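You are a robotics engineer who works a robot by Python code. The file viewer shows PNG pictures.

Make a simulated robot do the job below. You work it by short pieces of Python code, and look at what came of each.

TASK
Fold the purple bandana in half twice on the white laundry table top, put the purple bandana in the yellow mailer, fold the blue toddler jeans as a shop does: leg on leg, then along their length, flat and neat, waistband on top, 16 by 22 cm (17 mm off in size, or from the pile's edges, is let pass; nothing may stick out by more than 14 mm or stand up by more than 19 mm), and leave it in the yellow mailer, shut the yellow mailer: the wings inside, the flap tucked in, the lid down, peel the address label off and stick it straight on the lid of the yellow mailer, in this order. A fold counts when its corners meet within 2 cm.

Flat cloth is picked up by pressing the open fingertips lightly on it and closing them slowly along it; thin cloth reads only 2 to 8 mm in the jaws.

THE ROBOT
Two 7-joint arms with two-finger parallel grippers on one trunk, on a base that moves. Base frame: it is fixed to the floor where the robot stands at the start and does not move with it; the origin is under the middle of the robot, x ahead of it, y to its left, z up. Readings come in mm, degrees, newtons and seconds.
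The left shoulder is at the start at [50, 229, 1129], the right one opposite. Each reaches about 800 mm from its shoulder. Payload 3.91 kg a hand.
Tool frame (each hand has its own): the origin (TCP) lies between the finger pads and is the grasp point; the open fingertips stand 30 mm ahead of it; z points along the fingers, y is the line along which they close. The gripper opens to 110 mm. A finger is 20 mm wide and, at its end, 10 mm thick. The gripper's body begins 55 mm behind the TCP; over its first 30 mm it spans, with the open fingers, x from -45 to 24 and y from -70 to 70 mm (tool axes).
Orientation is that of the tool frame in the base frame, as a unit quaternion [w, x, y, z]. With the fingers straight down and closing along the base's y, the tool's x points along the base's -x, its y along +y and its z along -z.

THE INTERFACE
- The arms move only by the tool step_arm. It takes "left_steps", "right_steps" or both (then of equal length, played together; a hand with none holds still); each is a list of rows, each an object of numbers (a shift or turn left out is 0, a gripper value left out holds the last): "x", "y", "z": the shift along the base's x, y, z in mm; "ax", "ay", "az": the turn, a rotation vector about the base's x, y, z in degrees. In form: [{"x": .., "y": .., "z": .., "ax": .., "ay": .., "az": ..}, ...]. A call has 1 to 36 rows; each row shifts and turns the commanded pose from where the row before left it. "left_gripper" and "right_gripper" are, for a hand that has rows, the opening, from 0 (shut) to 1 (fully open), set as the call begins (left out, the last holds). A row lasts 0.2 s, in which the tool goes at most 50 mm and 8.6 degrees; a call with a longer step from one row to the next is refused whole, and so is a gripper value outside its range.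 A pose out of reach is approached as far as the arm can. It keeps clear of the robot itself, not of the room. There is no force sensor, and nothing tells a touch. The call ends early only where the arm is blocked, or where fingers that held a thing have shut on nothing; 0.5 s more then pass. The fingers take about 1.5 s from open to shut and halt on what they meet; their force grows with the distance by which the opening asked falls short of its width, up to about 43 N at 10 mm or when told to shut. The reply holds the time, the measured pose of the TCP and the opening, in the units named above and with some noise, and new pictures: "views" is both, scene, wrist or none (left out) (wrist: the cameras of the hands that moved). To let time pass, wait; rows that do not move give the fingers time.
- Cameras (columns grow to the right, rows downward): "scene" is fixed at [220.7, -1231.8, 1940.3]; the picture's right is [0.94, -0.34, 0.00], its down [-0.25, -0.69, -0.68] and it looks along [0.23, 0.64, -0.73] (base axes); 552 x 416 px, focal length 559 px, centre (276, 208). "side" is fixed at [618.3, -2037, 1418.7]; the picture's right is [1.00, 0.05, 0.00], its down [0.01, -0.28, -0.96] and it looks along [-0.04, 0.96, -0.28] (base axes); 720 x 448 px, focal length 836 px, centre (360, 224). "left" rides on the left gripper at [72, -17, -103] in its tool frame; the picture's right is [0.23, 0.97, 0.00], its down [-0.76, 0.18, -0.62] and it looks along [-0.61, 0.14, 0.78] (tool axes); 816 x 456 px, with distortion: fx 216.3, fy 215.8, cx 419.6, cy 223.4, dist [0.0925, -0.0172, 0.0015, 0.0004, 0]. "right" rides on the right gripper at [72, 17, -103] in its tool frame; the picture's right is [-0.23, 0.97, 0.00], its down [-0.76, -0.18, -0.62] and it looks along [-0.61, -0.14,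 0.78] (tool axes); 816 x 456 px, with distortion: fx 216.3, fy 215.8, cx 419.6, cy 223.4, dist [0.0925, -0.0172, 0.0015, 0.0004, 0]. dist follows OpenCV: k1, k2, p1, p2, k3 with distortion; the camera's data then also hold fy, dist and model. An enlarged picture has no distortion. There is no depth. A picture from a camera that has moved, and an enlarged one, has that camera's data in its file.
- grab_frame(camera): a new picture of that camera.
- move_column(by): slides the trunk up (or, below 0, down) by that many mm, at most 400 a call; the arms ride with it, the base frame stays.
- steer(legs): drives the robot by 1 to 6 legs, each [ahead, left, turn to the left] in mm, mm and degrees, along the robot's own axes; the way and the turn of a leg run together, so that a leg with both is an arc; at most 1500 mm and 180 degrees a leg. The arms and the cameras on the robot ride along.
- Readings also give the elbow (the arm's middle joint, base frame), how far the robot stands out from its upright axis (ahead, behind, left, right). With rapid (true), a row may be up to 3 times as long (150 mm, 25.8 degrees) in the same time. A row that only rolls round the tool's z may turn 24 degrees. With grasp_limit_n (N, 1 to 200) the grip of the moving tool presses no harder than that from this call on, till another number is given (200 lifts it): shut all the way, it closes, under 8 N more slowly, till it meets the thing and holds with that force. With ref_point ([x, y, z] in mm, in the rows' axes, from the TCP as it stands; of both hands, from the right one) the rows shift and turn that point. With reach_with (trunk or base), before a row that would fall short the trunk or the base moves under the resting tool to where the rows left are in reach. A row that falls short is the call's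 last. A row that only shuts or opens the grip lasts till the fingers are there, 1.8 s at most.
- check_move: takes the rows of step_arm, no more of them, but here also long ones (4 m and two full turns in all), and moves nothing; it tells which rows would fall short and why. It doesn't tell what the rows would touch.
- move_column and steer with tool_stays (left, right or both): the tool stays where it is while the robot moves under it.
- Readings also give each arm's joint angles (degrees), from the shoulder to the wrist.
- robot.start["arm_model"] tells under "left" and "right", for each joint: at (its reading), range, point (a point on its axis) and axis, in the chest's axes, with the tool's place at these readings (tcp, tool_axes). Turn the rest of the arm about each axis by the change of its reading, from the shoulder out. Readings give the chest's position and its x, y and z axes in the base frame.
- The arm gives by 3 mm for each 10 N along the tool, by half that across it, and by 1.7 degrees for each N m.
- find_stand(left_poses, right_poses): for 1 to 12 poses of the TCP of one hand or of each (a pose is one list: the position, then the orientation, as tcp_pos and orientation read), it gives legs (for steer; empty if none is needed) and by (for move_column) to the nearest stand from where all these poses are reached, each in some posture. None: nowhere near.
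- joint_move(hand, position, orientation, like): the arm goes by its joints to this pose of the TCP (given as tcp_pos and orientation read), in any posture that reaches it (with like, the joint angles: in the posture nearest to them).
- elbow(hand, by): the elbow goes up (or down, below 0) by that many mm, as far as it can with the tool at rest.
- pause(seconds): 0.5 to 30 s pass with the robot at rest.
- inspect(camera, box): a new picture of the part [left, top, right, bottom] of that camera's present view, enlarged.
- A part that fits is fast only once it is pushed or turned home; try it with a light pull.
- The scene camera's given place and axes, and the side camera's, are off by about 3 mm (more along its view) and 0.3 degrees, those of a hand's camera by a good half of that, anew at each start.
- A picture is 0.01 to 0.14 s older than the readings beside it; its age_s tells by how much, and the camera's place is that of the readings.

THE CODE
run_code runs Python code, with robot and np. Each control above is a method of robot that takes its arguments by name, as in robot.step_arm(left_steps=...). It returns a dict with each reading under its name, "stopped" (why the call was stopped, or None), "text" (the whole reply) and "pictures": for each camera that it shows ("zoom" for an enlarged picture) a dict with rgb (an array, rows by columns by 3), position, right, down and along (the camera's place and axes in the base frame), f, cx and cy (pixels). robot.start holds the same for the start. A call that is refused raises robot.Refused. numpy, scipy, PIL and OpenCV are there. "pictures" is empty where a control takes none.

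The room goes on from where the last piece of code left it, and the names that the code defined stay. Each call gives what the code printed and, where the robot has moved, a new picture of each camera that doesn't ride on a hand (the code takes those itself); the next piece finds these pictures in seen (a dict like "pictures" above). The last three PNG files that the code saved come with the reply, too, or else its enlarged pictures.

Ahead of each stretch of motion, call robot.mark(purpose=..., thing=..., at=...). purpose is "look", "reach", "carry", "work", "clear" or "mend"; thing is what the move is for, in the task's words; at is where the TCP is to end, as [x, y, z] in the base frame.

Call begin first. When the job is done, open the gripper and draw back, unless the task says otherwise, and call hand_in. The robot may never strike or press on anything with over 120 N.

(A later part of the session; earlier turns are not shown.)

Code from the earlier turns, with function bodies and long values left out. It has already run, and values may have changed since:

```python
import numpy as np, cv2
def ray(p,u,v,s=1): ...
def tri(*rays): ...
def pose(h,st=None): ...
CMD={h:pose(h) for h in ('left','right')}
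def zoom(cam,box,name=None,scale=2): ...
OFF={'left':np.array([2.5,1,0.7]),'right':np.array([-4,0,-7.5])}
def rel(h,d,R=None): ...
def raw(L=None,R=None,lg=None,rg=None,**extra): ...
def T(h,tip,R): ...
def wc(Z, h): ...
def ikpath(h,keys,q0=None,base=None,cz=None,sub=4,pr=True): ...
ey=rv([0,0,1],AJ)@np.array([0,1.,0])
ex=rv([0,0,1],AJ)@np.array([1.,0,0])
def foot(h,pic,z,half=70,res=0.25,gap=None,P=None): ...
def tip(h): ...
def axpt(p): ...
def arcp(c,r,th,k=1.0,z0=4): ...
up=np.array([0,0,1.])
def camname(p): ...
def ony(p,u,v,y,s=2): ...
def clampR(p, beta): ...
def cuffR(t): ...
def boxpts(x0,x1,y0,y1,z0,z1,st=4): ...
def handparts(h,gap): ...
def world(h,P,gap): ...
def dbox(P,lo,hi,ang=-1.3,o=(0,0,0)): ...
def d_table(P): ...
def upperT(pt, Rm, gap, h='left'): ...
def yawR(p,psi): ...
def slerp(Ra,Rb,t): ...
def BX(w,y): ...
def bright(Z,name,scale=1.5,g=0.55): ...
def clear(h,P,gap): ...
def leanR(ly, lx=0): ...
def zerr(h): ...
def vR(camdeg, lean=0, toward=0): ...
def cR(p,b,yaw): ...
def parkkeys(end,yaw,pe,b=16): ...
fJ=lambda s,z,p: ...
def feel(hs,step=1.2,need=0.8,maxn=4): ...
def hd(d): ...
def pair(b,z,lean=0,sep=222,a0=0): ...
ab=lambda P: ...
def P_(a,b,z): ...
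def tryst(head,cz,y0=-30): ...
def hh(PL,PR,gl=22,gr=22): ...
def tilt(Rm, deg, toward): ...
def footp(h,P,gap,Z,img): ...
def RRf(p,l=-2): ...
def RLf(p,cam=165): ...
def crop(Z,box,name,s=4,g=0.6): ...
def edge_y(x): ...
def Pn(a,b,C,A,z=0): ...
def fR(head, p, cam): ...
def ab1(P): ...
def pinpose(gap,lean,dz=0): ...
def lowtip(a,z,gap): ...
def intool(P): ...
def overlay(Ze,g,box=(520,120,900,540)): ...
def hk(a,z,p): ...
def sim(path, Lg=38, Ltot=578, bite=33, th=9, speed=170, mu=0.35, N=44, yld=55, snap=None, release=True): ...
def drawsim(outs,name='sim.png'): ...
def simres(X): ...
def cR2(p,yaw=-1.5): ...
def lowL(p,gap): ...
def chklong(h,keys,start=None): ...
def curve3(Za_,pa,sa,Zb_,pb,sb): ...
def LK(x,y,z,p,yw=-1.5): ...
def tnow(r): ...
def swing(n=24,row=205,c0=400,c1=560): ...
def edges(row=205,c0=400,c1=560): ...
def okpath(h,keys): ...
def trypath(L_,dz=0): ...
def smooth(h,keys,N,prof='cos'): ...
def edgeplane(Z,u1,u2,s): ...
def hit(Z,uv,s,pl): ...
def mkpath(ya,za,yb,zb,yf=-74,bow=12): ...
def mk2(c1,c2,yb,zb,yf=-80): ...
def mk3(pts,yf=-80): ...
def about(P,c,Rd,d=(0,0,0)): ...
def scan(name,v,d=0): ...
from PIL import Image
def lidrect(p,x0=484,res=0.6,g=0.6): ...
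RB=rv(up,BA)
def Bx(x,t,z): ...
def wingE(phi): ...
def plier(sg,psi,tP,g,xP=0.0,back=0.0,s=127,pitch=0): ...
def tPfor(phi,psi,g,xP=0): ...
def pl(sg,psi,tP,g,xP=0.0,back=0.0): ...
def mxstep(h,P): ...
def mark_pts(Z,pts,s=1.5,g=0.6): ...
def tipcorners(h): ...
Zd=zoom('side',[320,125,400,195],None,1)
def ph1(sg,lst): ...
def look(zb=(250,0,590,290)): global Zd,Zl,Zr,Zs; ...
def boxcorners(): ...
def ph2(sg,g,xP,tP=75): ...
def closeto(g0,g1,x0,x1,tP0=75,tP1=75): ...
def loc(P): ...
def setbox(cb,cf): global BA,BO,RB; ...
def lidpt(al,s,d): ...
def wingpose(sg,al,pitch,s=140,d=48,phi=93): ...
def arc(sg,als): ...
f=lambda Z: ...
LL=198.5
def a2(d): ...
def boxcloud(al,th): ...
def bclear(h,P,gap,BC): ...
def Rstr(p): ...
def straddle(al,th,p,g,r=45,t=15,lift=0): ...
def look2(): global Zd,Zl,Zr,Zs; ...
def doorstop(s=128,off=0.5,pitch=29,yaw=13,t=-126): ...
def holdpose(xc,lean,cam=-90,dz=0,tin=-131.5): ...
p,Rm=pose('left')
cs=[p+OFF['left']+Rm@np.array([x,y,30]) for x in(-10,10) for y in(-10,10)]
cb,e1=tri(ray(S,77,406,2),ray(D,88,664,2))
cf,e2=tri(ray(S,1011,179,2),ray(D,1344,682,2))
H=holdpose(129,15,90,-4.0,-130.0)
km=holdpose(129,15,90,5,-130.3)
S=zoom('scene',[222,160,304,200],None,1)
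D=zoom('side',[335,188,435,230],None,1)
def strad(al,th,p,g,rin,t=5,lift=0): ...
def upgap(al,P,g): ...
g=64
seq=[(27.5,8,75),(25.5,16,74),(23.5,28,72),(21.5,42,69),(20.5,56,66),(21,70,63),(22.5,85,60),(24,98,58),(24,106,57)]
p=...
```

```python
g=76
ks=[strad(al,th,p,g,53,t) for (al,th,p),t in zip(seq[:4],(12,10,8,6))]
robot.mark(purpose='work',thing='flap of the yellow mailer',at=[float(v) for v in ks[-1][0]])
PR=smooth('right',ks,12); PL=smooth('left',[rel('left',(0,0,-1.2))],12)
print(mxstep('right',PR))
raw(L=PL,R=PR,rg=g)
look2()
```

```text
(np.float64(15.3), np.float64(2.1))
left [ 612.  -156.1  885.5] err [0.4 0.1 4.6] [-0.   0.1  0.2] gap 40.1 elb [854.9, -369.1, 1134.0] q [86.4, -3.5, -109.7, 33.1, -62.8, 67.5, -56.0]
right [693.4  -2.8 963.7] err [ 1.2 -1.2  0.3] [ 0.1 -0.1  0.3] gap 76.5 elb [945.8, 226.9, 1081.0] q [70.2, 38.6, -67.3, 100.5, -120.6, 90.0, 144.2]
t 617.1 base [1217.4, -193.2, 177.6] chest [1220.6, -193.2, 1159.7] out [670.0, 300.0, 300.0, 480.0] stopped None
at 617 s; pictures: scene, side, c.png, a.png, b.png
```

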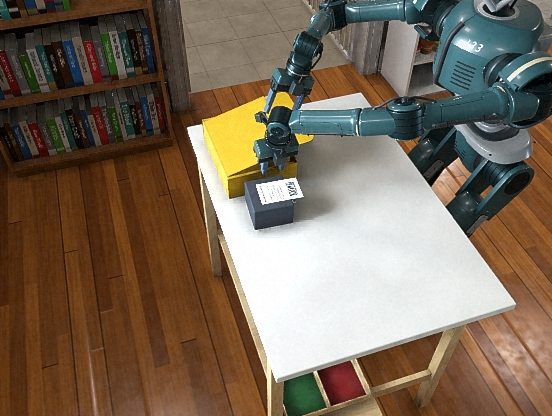

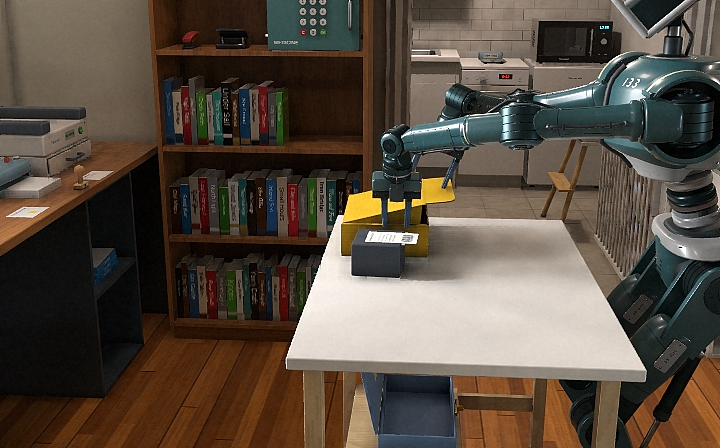

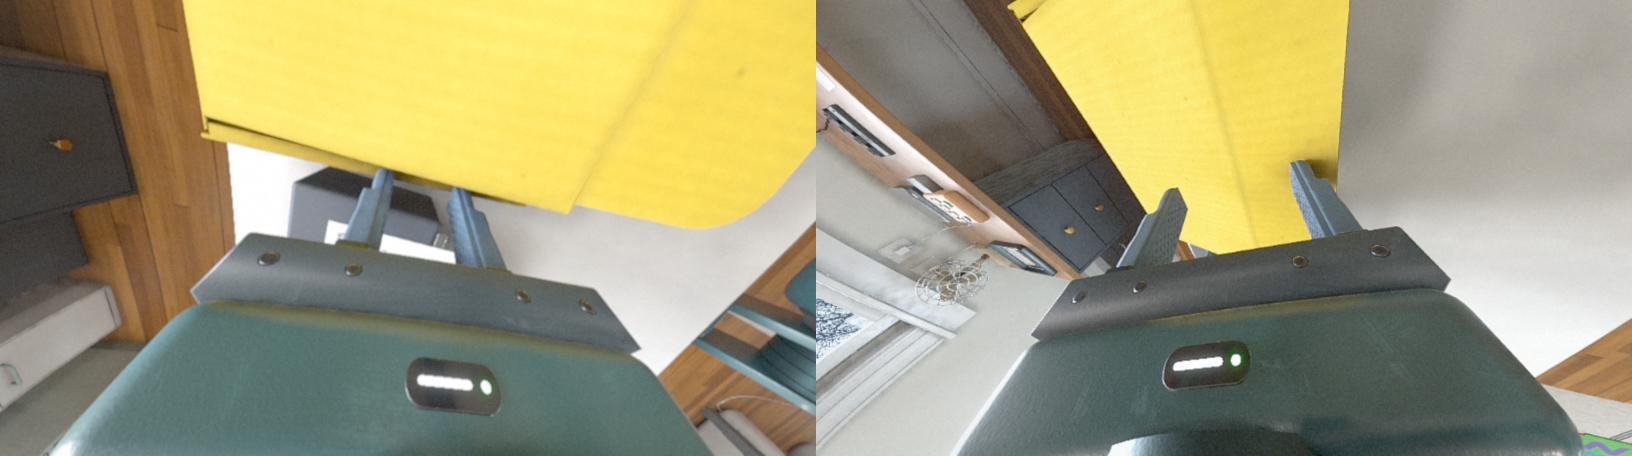

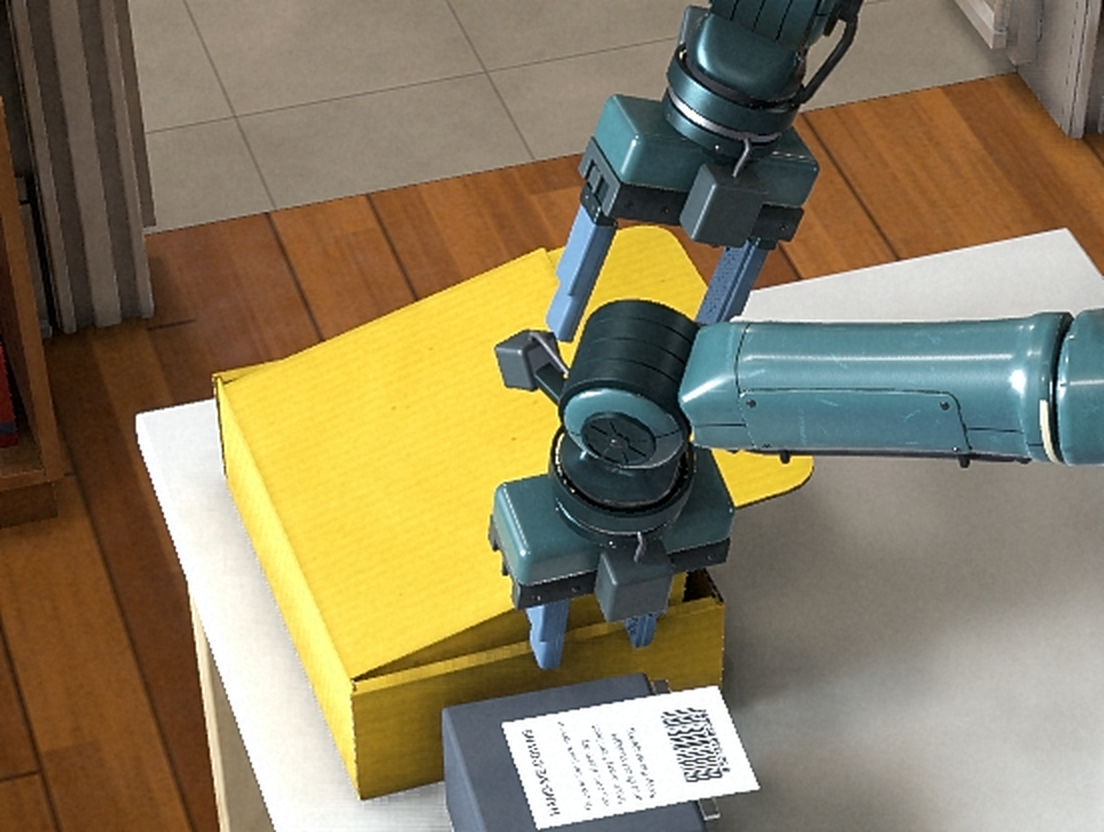

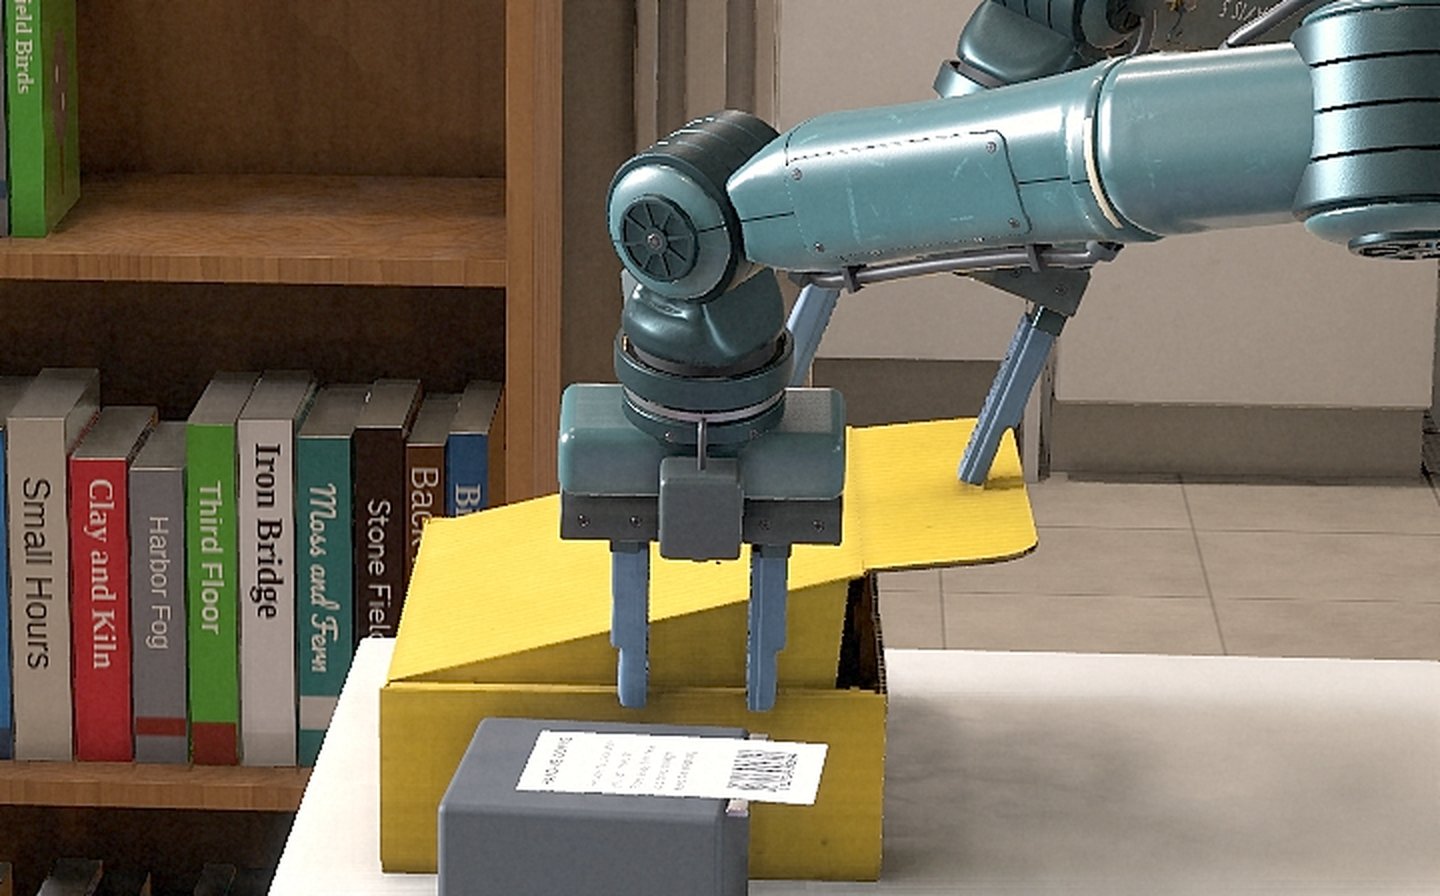

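```python
cc=hit(Zd,(864,572),2,(Bx(0,-125,0),RB@ey)); l=loc(cc); print(l,np.degrees(np.arctan2(l[2],l[0]-2.5)))
def wall_al(be,extra=0):
    Cz=0
    for _ in range(50):
        Cx=2.5+np.sqrt(LL**2-Cz**2); Cz=((205.5-Cx)*np.sin(np.radians(be))+1.5)/np.cos(np.radians(be))
    return np.degrees(np.arcsin((Cz+extra)/LL))
g=92
seq2=[(7,9,66,50)]+[(wall_al(b,0.5),b+wall_al(b,0.5),p,53) for b,p in ((8,63),(22,59),(36,55),(50,52),(62,50))]
for al,th,p,r in seq2:
    P=strad(al,th,p,g,r); E=np.array([2.5,0])+LL*a2(al)+72*a2(al-th)
    print(round(al,1),round(th,1),p,loc(P[0]+30*P[1][:,2]+OFF['right']).round(),'up',round(upgap(al,P,g),1),'edge',E.round(),hh(CMD['left'],P,40,g))
ks=[strad(al,th,p,g,r) for al,th,p,r in seq2]
print(okpath('right',ks)[:300]); q,w=ikpath('right',ks)
```

```text
[ 195.95008663 -129.6509748    49.5       ] 14.352881472889182
7 9 66 [207.   5.  46.] up 43.1 edge [271.  22.] (79, 'cam', 'rail')
0.8 8.8 63 [213.   5.  21.] up 37.9 edge [272.  -7.] (86, 'cam', 'rail')
1.1 23.1 59 [211.   5.  11.] up 29.4 edge [268. -23.] (92, 'cam', 'rail')
1.6 37.6 55 [206.   5.   2.] up 22.2 edge [259. -37.] (96, 'cam', 'rail')
2.4 52.4 52 [199.   5.  -3.] up 17.1 edge [247. -47.] (97, 'cam', 'rail')
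3.7 65.7 50 [191.   5.  -4.] up 14.4 edge [234. -51.] (94, 'cam', 'rail')
every row is in reach
right [700.  -3. 940.] q [  72.   42.  -75.  105. -123.   83.  150.] err 0.0 0.0 elb [ 953.  240. 1088.]
right [707.  -3. 914.] q [  64.   43.  -72.  107. -131.   81.  151.] err 0.0 0.0 elb [ 966.  243. 1061.]
right [707.  -3. 902.] q [  57.   42.  -67.  109. -139.   81.  150.] err 0.0 0.0 elb [ 978.  241. 1036.]
right [704.  -3. 893.] q [  52.   42.  -64.  110. -146.   79.  149.] err 0.0 0.0 elb [ 989.  239. 1016.]
right [698.  -3. 887.] q [  48.   41.  -62.  110. -151.   77.  149.] err 0.0 0.0 elb [ 995.  236. 1004.]
right [690.  -3. 885.] q [  47.   40.  -61.  109. -153.   75.  149.] err 0.0 0.0 elb [997. 233. 999.]
at 617 s; pictures: scene, side
```

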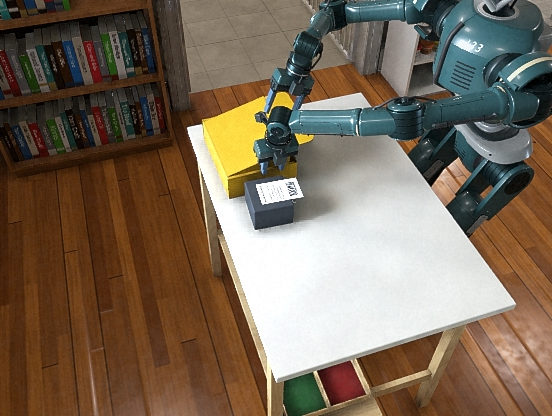

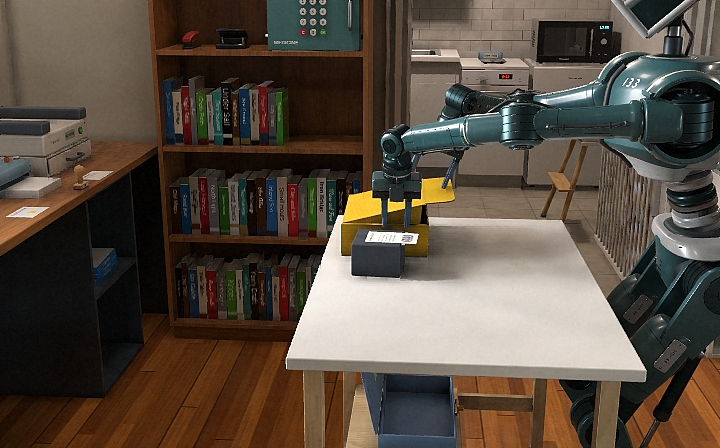

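```python
ps=[67,65,62,59,57]
ks=[strad(al,th,p,g,r,5,-0.0 if i<2 else -0.5*(i-1)) for i,((al,th,_,r),p) in enumerate(zip(seq2[:5],ps))]
robot.mark(purpose='work',thing='flap of the yellow mailer',at=[float(v) for v in ks[-1][0]])
PR=smooth('right',ks,16,'trap'); print(mxstep('right',PR))
raw(R=PR,rg=g)
look2()
D=zoom('side',[385,190,470,245],None,1); bright(D,'b.png',2,0.7)
```

```text
(np.float64(8.0), np.float64(1.9))
left [ 612.  -156.6  885.6] err [ 0.4 -0.4  4.7] [-0.1  0.2  0.2] gap 40.1 elb [854.9, -370.1, 1134.0] q [86.4, -3.5, -109.7, 33.2, -62.9, 67.4, -55.9]
right [695.8  -3.1 885.2] err [ 3.6 -0.5  1.1] [ 0.2 -1.1  0.5] gap 91.8 elb [975.1, 238.0, 1040.0] q [59.1, 41.7, -71.8, 105.1, -139.8, 75.5, 150.5]
t 620.8 base [1217.4, -193.2, 177.6] chest [1221.1, -193.1, 1159.7] out [670.0, 300.0, 300.0, 490.0] stopped None
at 621 s; pictures: scene, side, c.png, a.png, b.png
```

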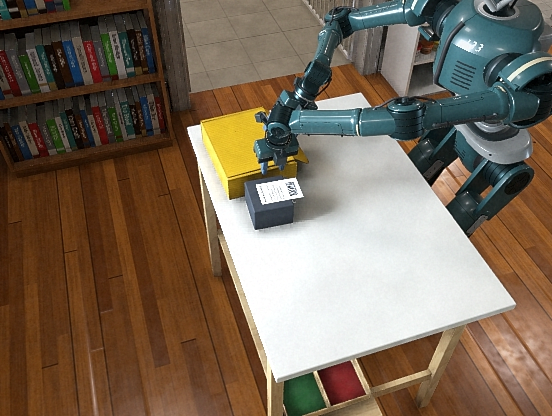

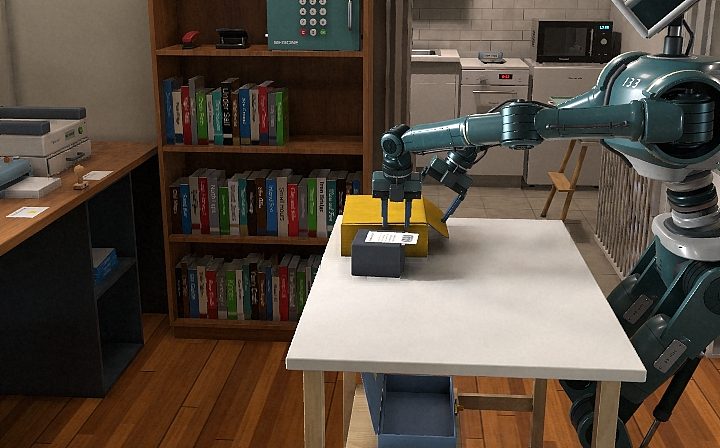

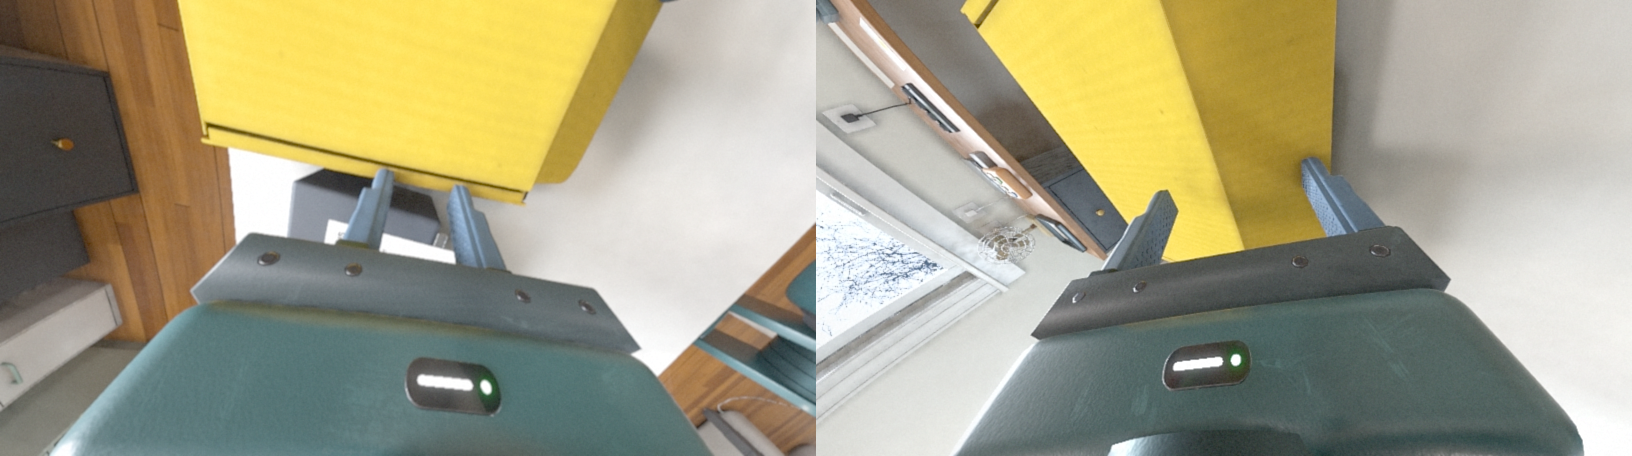

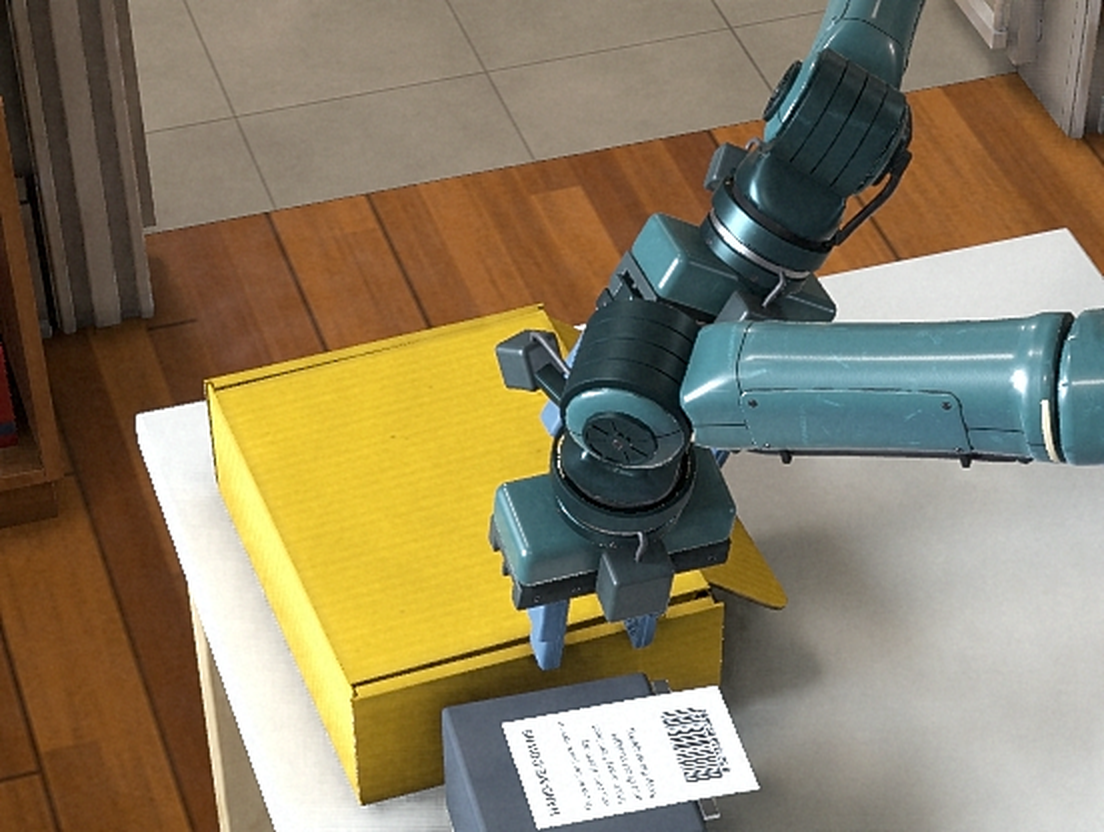

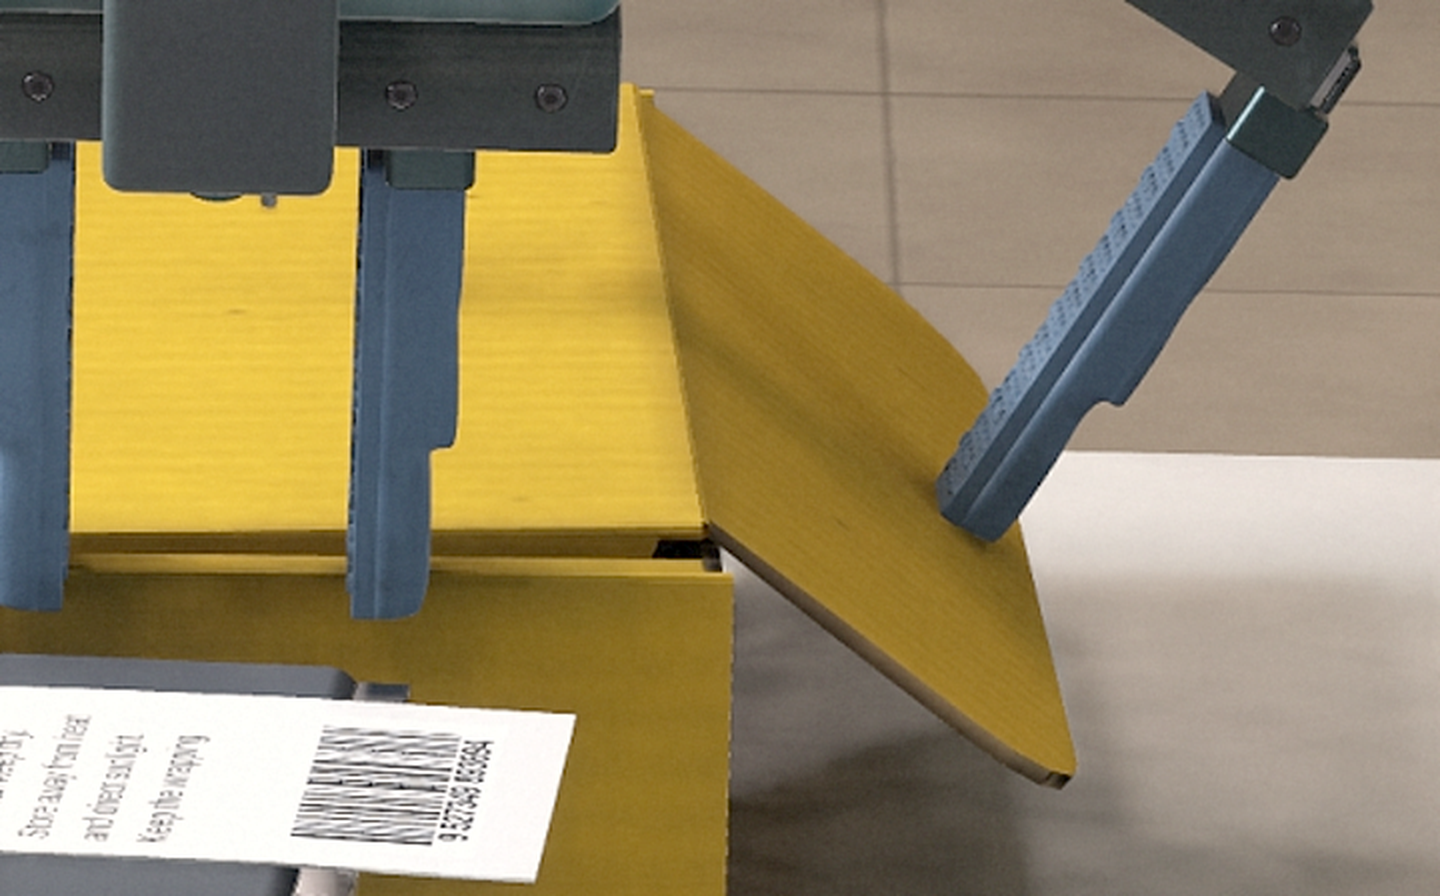

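```python
S=zoom('scene',[222,160,312,204],None,1); D2=zoom('side',[335,188,460,245],None,1)
bright(S,'a.png',2,0.7); bright(D2,'b.png',2,0.7)
Zr2=wc(zoom('right',[330,60,600,260],None,1),'right'); bright(Zr2,'c.png',1.5,0.7)
```

```text
at 621 s; pictures: a.png, b.png, c.png
```

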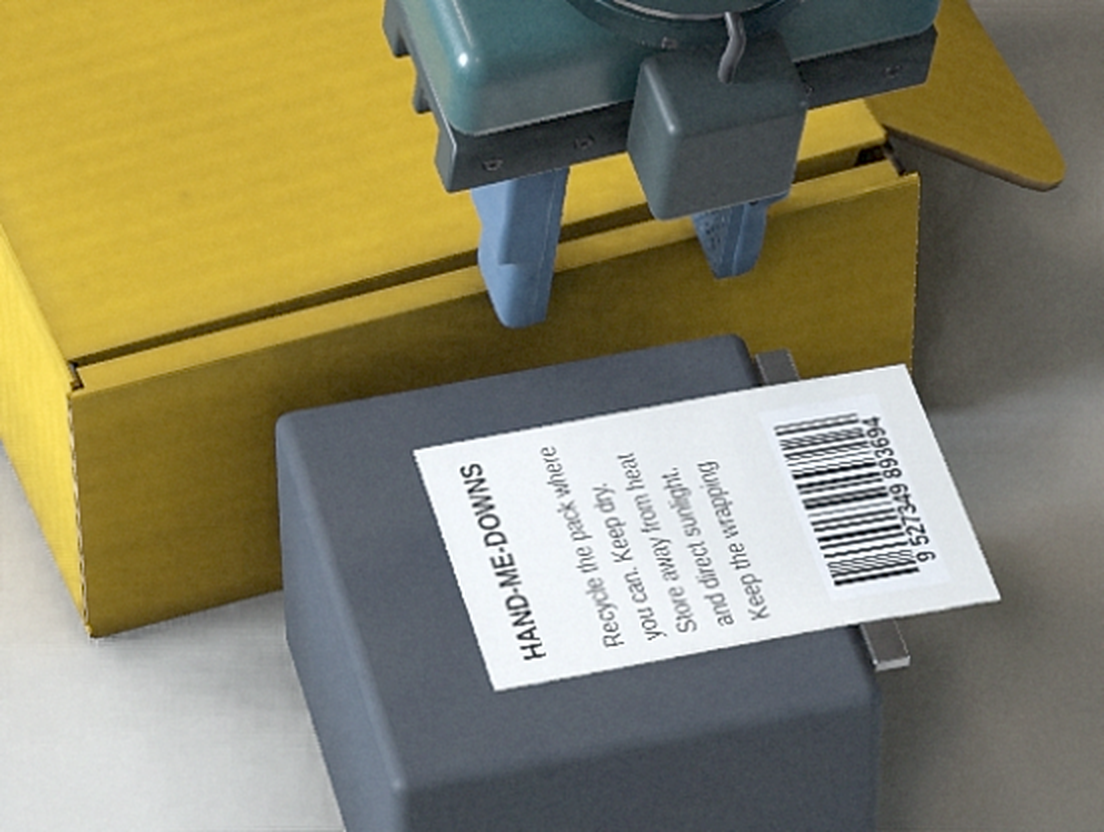

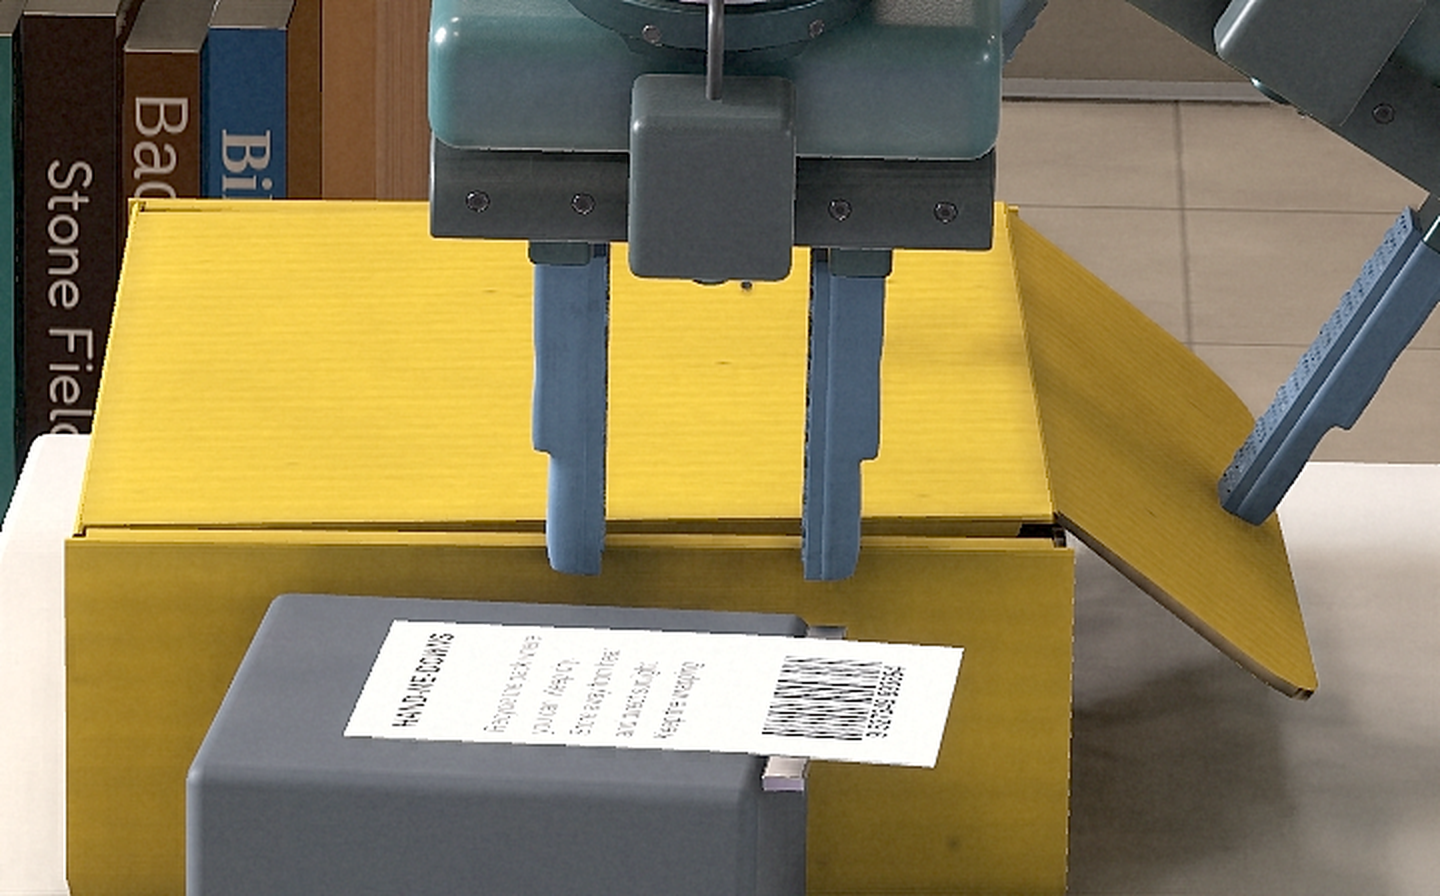

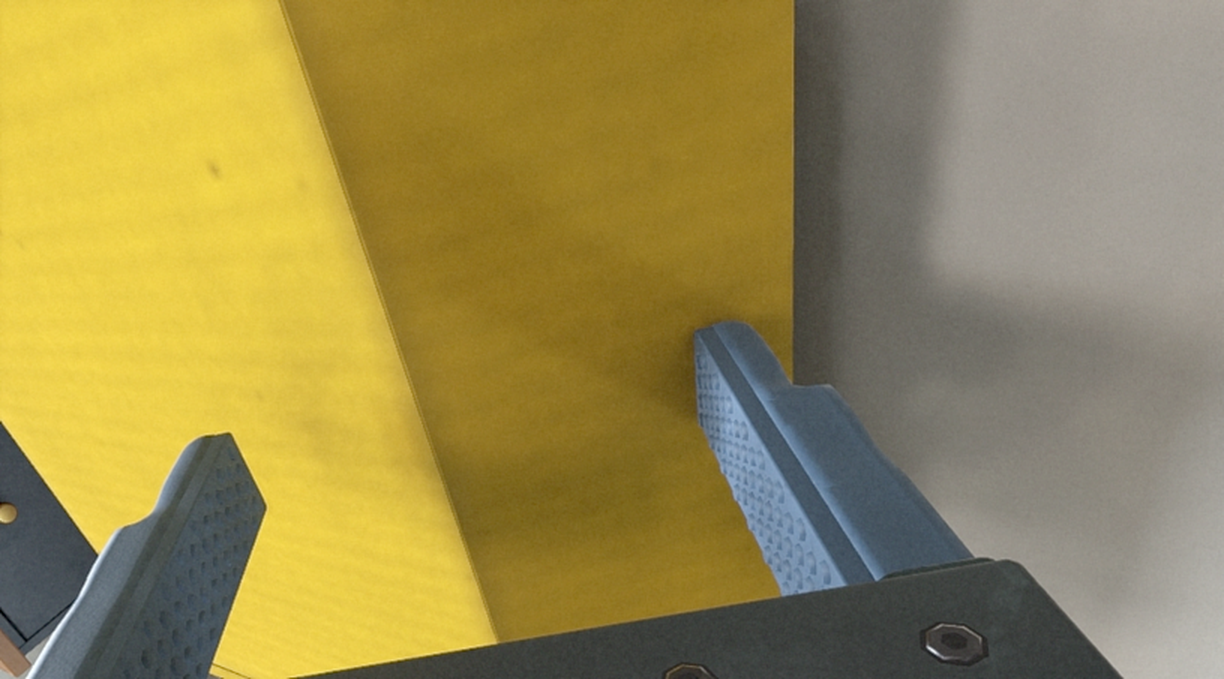

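```python
cb,e1=tri(ray(S,73,394,2),ray(D2,66,542,2)); cf,e2=tri(ray(S,918,175,2),ray(D2,1073,549,2))
print(cb,e1,cf,e2); setbox(cb,cf)
def hitf(Z,uv,s,t):
    o,d=ray(Z,*uv,s); n=RB@ey; return loc(o+d*((Bx(0,t,0)-o)@n)/(d@n)).round(1)
print('crease top -y',hitf(D,(708,522),2,-122),'flap top pt',hitf(D,(980,722),2,-122),'under',hitf(D,(975,735),2,-122))
print('crease +y',hitf(D,(652,102),2,122),'flap +y',hitf(D,(860,265),2,122))
print('wall far top back',hitf(D2,(131,200),2,138),'front',hitf(D2,(1017,207),2,138))
print('finger inner',hitf(D,(942,514),2,-3),'outer',hitf(D,(992,543),2,-3))
print(np.round([loc(c) for c in tipcorners('right')],1))
print(tri(ray(S,888,130,2),ray(D2,1056,512,2)), loc(tri(ray(S,888,130,2),ray(D2,1056,512,2))[0]))
```

```text
[ 477.7 -150.5  857.9] [0.5, 0.5] [ 683.3 -146.8  858.4] [0.3, 0.3]
BO [475.7 -12.8 858.5] BA 1.17 len 205.6
crease top -y [ 201.8 -127.1    4.4] flap top pt [ 242.  -128.2  -25.3] under [ 241.3 -128.1  -27.3]
crease +y [204.2 116.8   3.8] flap +y [238.5 115.9 -23.1]
wall far top back [ -0.3 138.    0.2] front [204.8 132.8   1.6]
finger inner [244.1  -9.2 -28.6] outer [251.9  -9.4 -33.1]
[[163.6  -4.9  18. ]
 [155.1  -4.6  23.3]
 [164.2  15.1  17.8]
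 [155.7  15.4  23.1]
 [241.5  -7.6 -30.6]
 [250.   -7.8 -35.8]
 [242.1  12.4 -30.7]
 [250.6  12.1 -36. ]]
(array([ 680.3, -134.6,  862.7]), [0.5, 0.5]) [ 202.06628634 -125.99246745    4.2       ]
at 621 s; pictures: none, as the robot has not moved
```

```python
print(ex,ey,up)
def hitf(Z,uv,s,t):
    o,d=ray(Z,*uv,s); n=RB[:,1]; return loc(o+d*((Bx(0,t,0)-o)@n)/(d@n)).round(1)
print('crease top -y',hitf(D,(708,522),2,-122),'flap top pt',hitf(D,(980,722),2,-122),'under',hitf(D,(975,735),2,-122))
print('crease +y',hitf(D,(652,102),2,122),'flap +y',hitf(D,(860,265),2,122))
print('wall far top back',hitf(D2,(131,200),2,138),'front',hitf(D2,(1017,207),2,138))
print('finger inner',hitf(D,(942,514),2,-5),'outer',hitf(D,(992,543),2,-5))
```

```text
[ 0.99967536 -0.02547905  0.        ] [0.02547905 0.99967536 0.        ] [0. 0. 1.]
crease top -y [ 202.1 -122.     2.9] flap top pt [ 242.4 -122.   -27.2] under [ 241.7 -122.   -29.2]
crease +y [204.5 122.    2.5] flap +y [238.9 122.  -24.7]
wall far top back [ -0.3 138.    0.2] front [2.051e+02 1.380e+02 2.000e-01]
finger inner [244.4  -5.  -29.8] outer [252.2  -5.  -34.4]
at 621 s; pictures: none, as the robot has not moved
```

```python
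ex=np.array([1.,0,0]); ey=np.array([0,1.,0])
def contact(al,th,r): return np.array([3.5,0])+LL*a2(al)+r*a2(al-th)+1.3*a2(al-th+90)
def Pin(Q,p,g,t=2,off=(7.3,2.2)):
    tc=np.array(Q)-np.array(off)-g/2*a2(p-90); return T('right',Bx(tc[0],t,tc[1]),Rstr(p))
print(contact(0.3,37.8,52), (Pin((244.4,-29.8),57,92,4)[0]-CMD['right'][0]).round(1))
seq3=[(1.0,50,56.5),(2.2,62,55.5),(5.5,73,55),(10,80,55)]
ks=[Pin(contact(al,th,52),p,g,4) for al,th,p in seq3]
for (al,th,p),P in zip(seq3,ks): print(contact(al,th,52).round(1), (P[0]-CMD['right'][0]).round(1), round(upgap(al,P,g),1))
robot.mark(purpose='work',thing='flap of the yellow mailer',at=[float(v) for v in ks[-1][0]])
N=14; PR=[CMD['right']]*2+smooth('right',ks,N-2,'trap'); l1=rel('left',(0,0.3,-3.0)); PL=smooth('left',[l1],3)+[l1]*(N-3)
print(mxstep('right',PR))
raw(L=PL,R=PR)
look2()
D=zoom('side',[385,180,470,235],None,1); bright(D,'b.png',2,0.7)
```

```text
[244.04304256 -29.58489615] [-0.3 -0.   0.2]
[237.1 -34.9] [-7.2 -0.2 -4.7] 9.5
[229.1 -36.7] [-14.2  -0.3  -6.1] 6.2
[222.2 -28.5] [-20.7  -0.4   2.2] 7.2
[218. -14.] [-24.9  -0.5  16.8] 11.3
(np.float64(6.1), np.float64(1.0))
left [ 609.2 -156.9  885.4] err [-2.4 -1.   7.5] [0.2 0.8 0.4] gap 40.1 elb [855.0, -369.2, 1133.0] q [86.3, -3.5, -109.6, 32.7, -62.9, 67.0, -56.1]
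right [669.6  -3.9 900.6] err [ 2.3 -0.7 -0.3] [ 0.1 -0.5  0.3] gap 91.8 elb [964.9, 233.1, 1049.0] q [62.1, 40.4, -72.3, 101.2, -138.9, 72.7, 146.8]
t 623.9 base [1217.4, -193.2, 177.6] chest [1221.1, -193.3, 1159.3] out [670.0, 300.0, 300.0, 480.0] stopped None
at 624 s; pictures: scene, side, c.png, a.png, b.png
```

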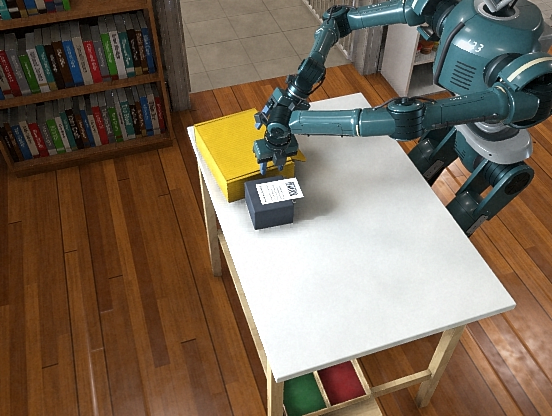

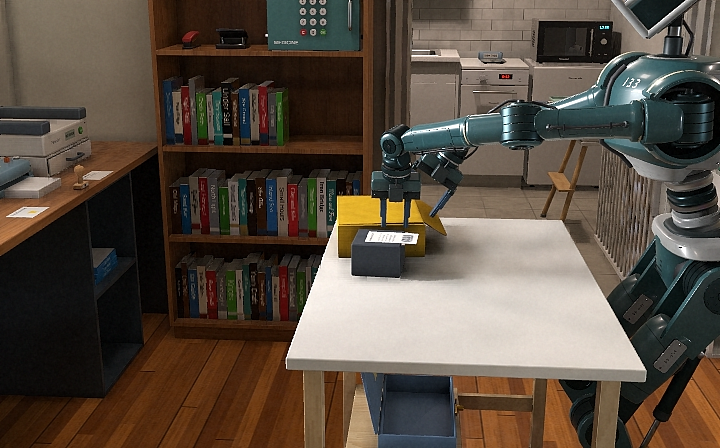

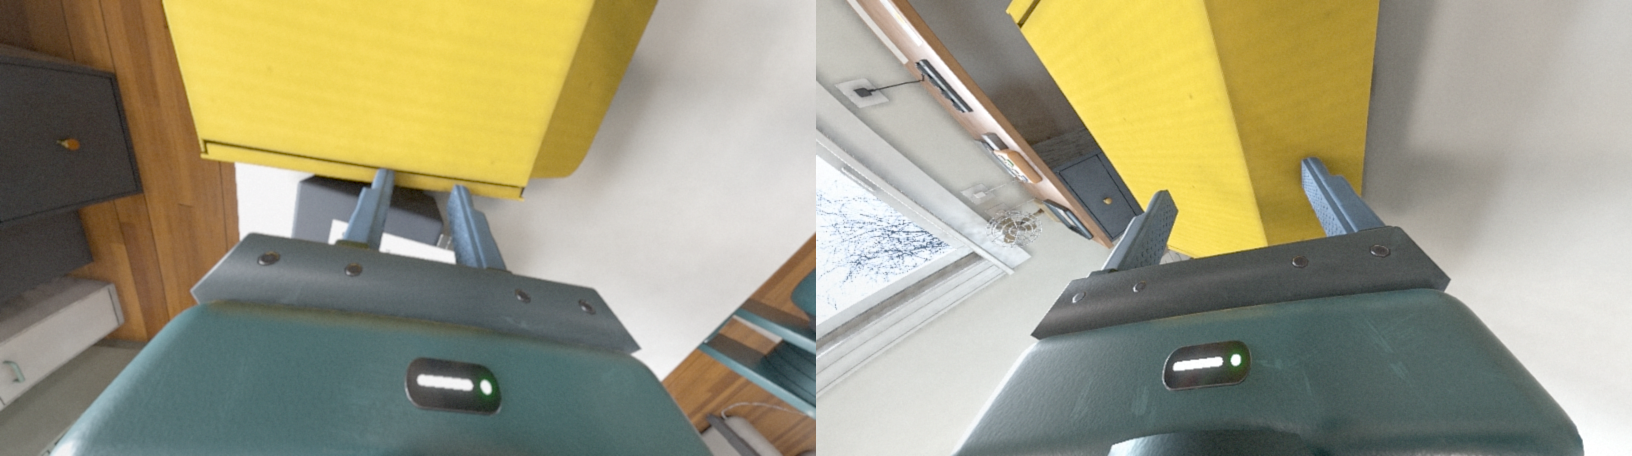

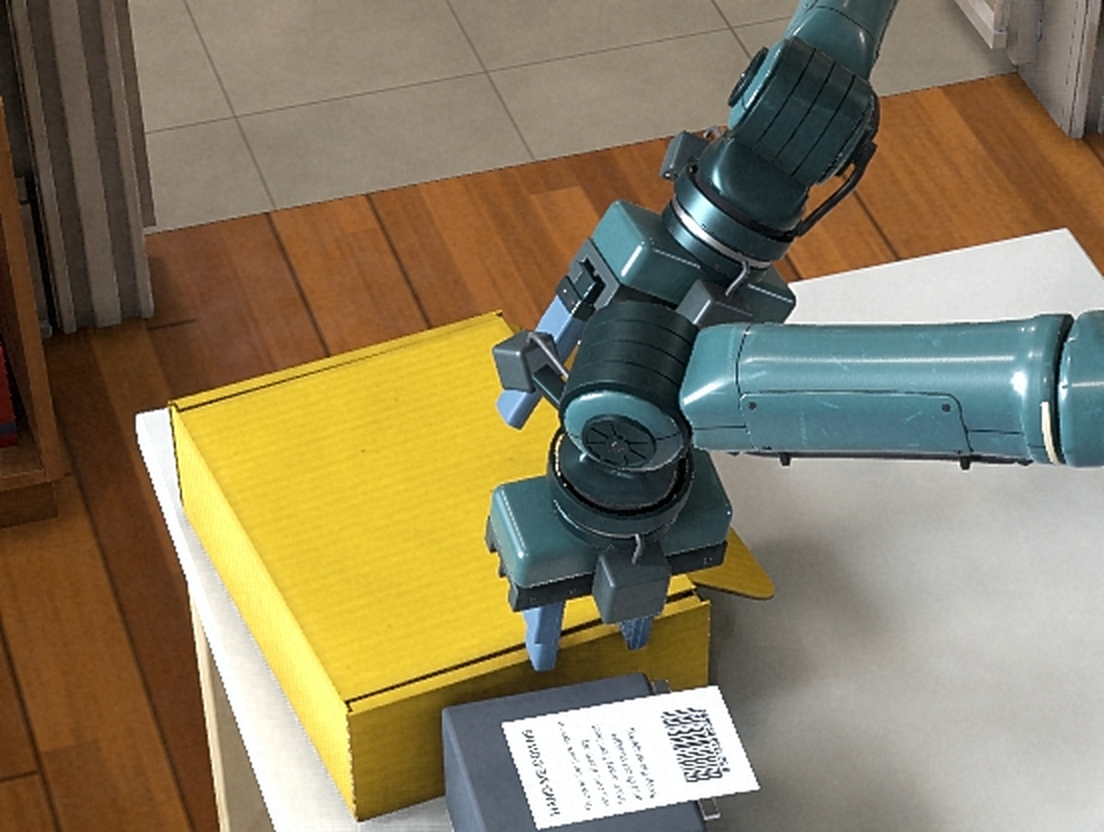

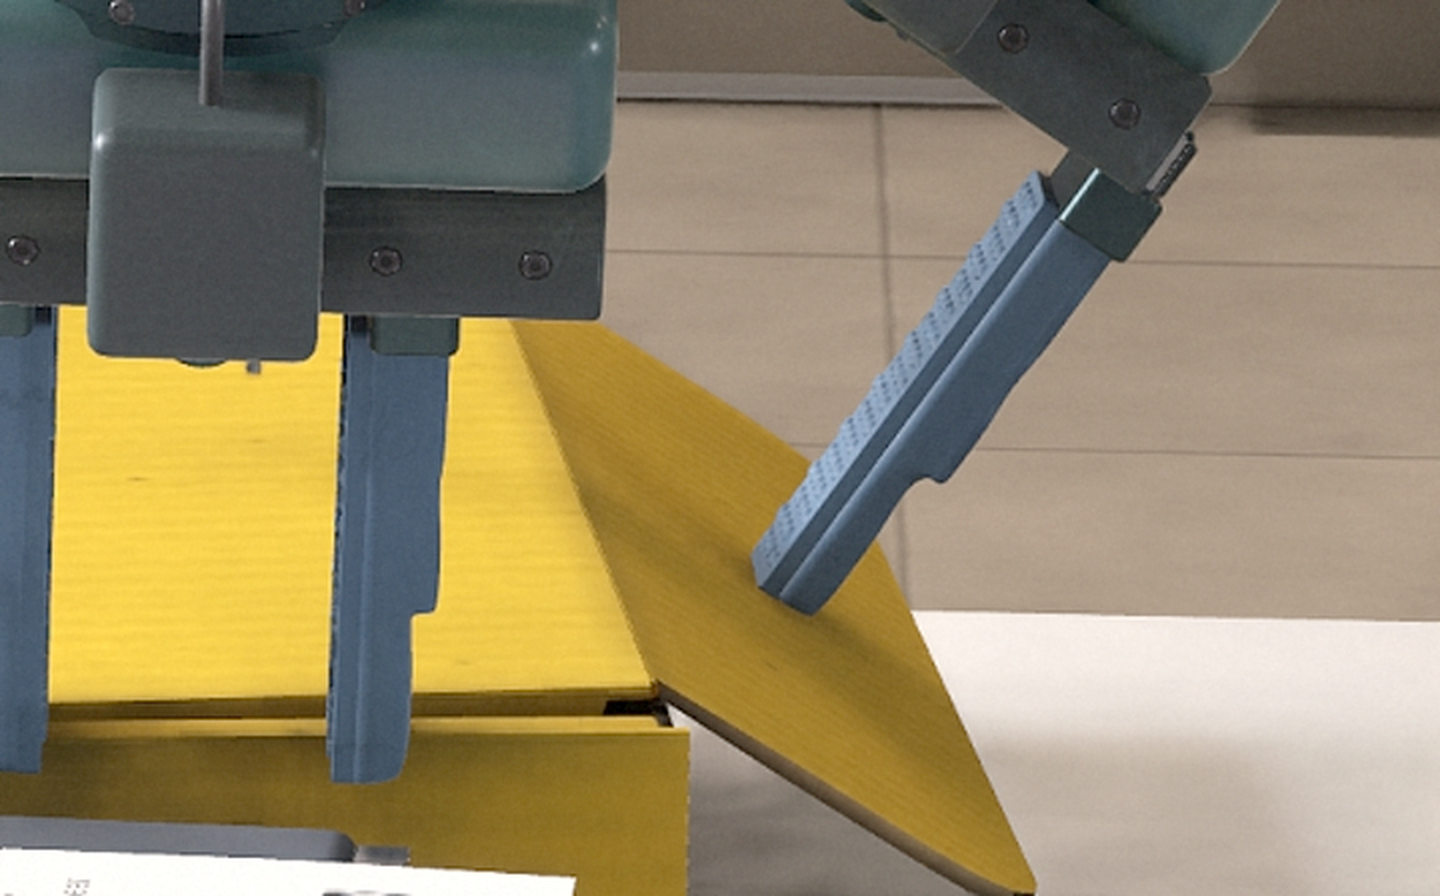

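```python
S=zoom('scene',[222,160,312,204],None,1); D2=zoom('side',[332,188,457,245],None,1)
bright(S,'a.png',2,0.7); bright(D2,'b.png',2,0.7)
S2=zoom('scene',[180,105,260,165],None,1); bright(S2,'c.png',1.5,0.8)
```

```text
at 624 s; pictures: a.png, b.png, c.png
```

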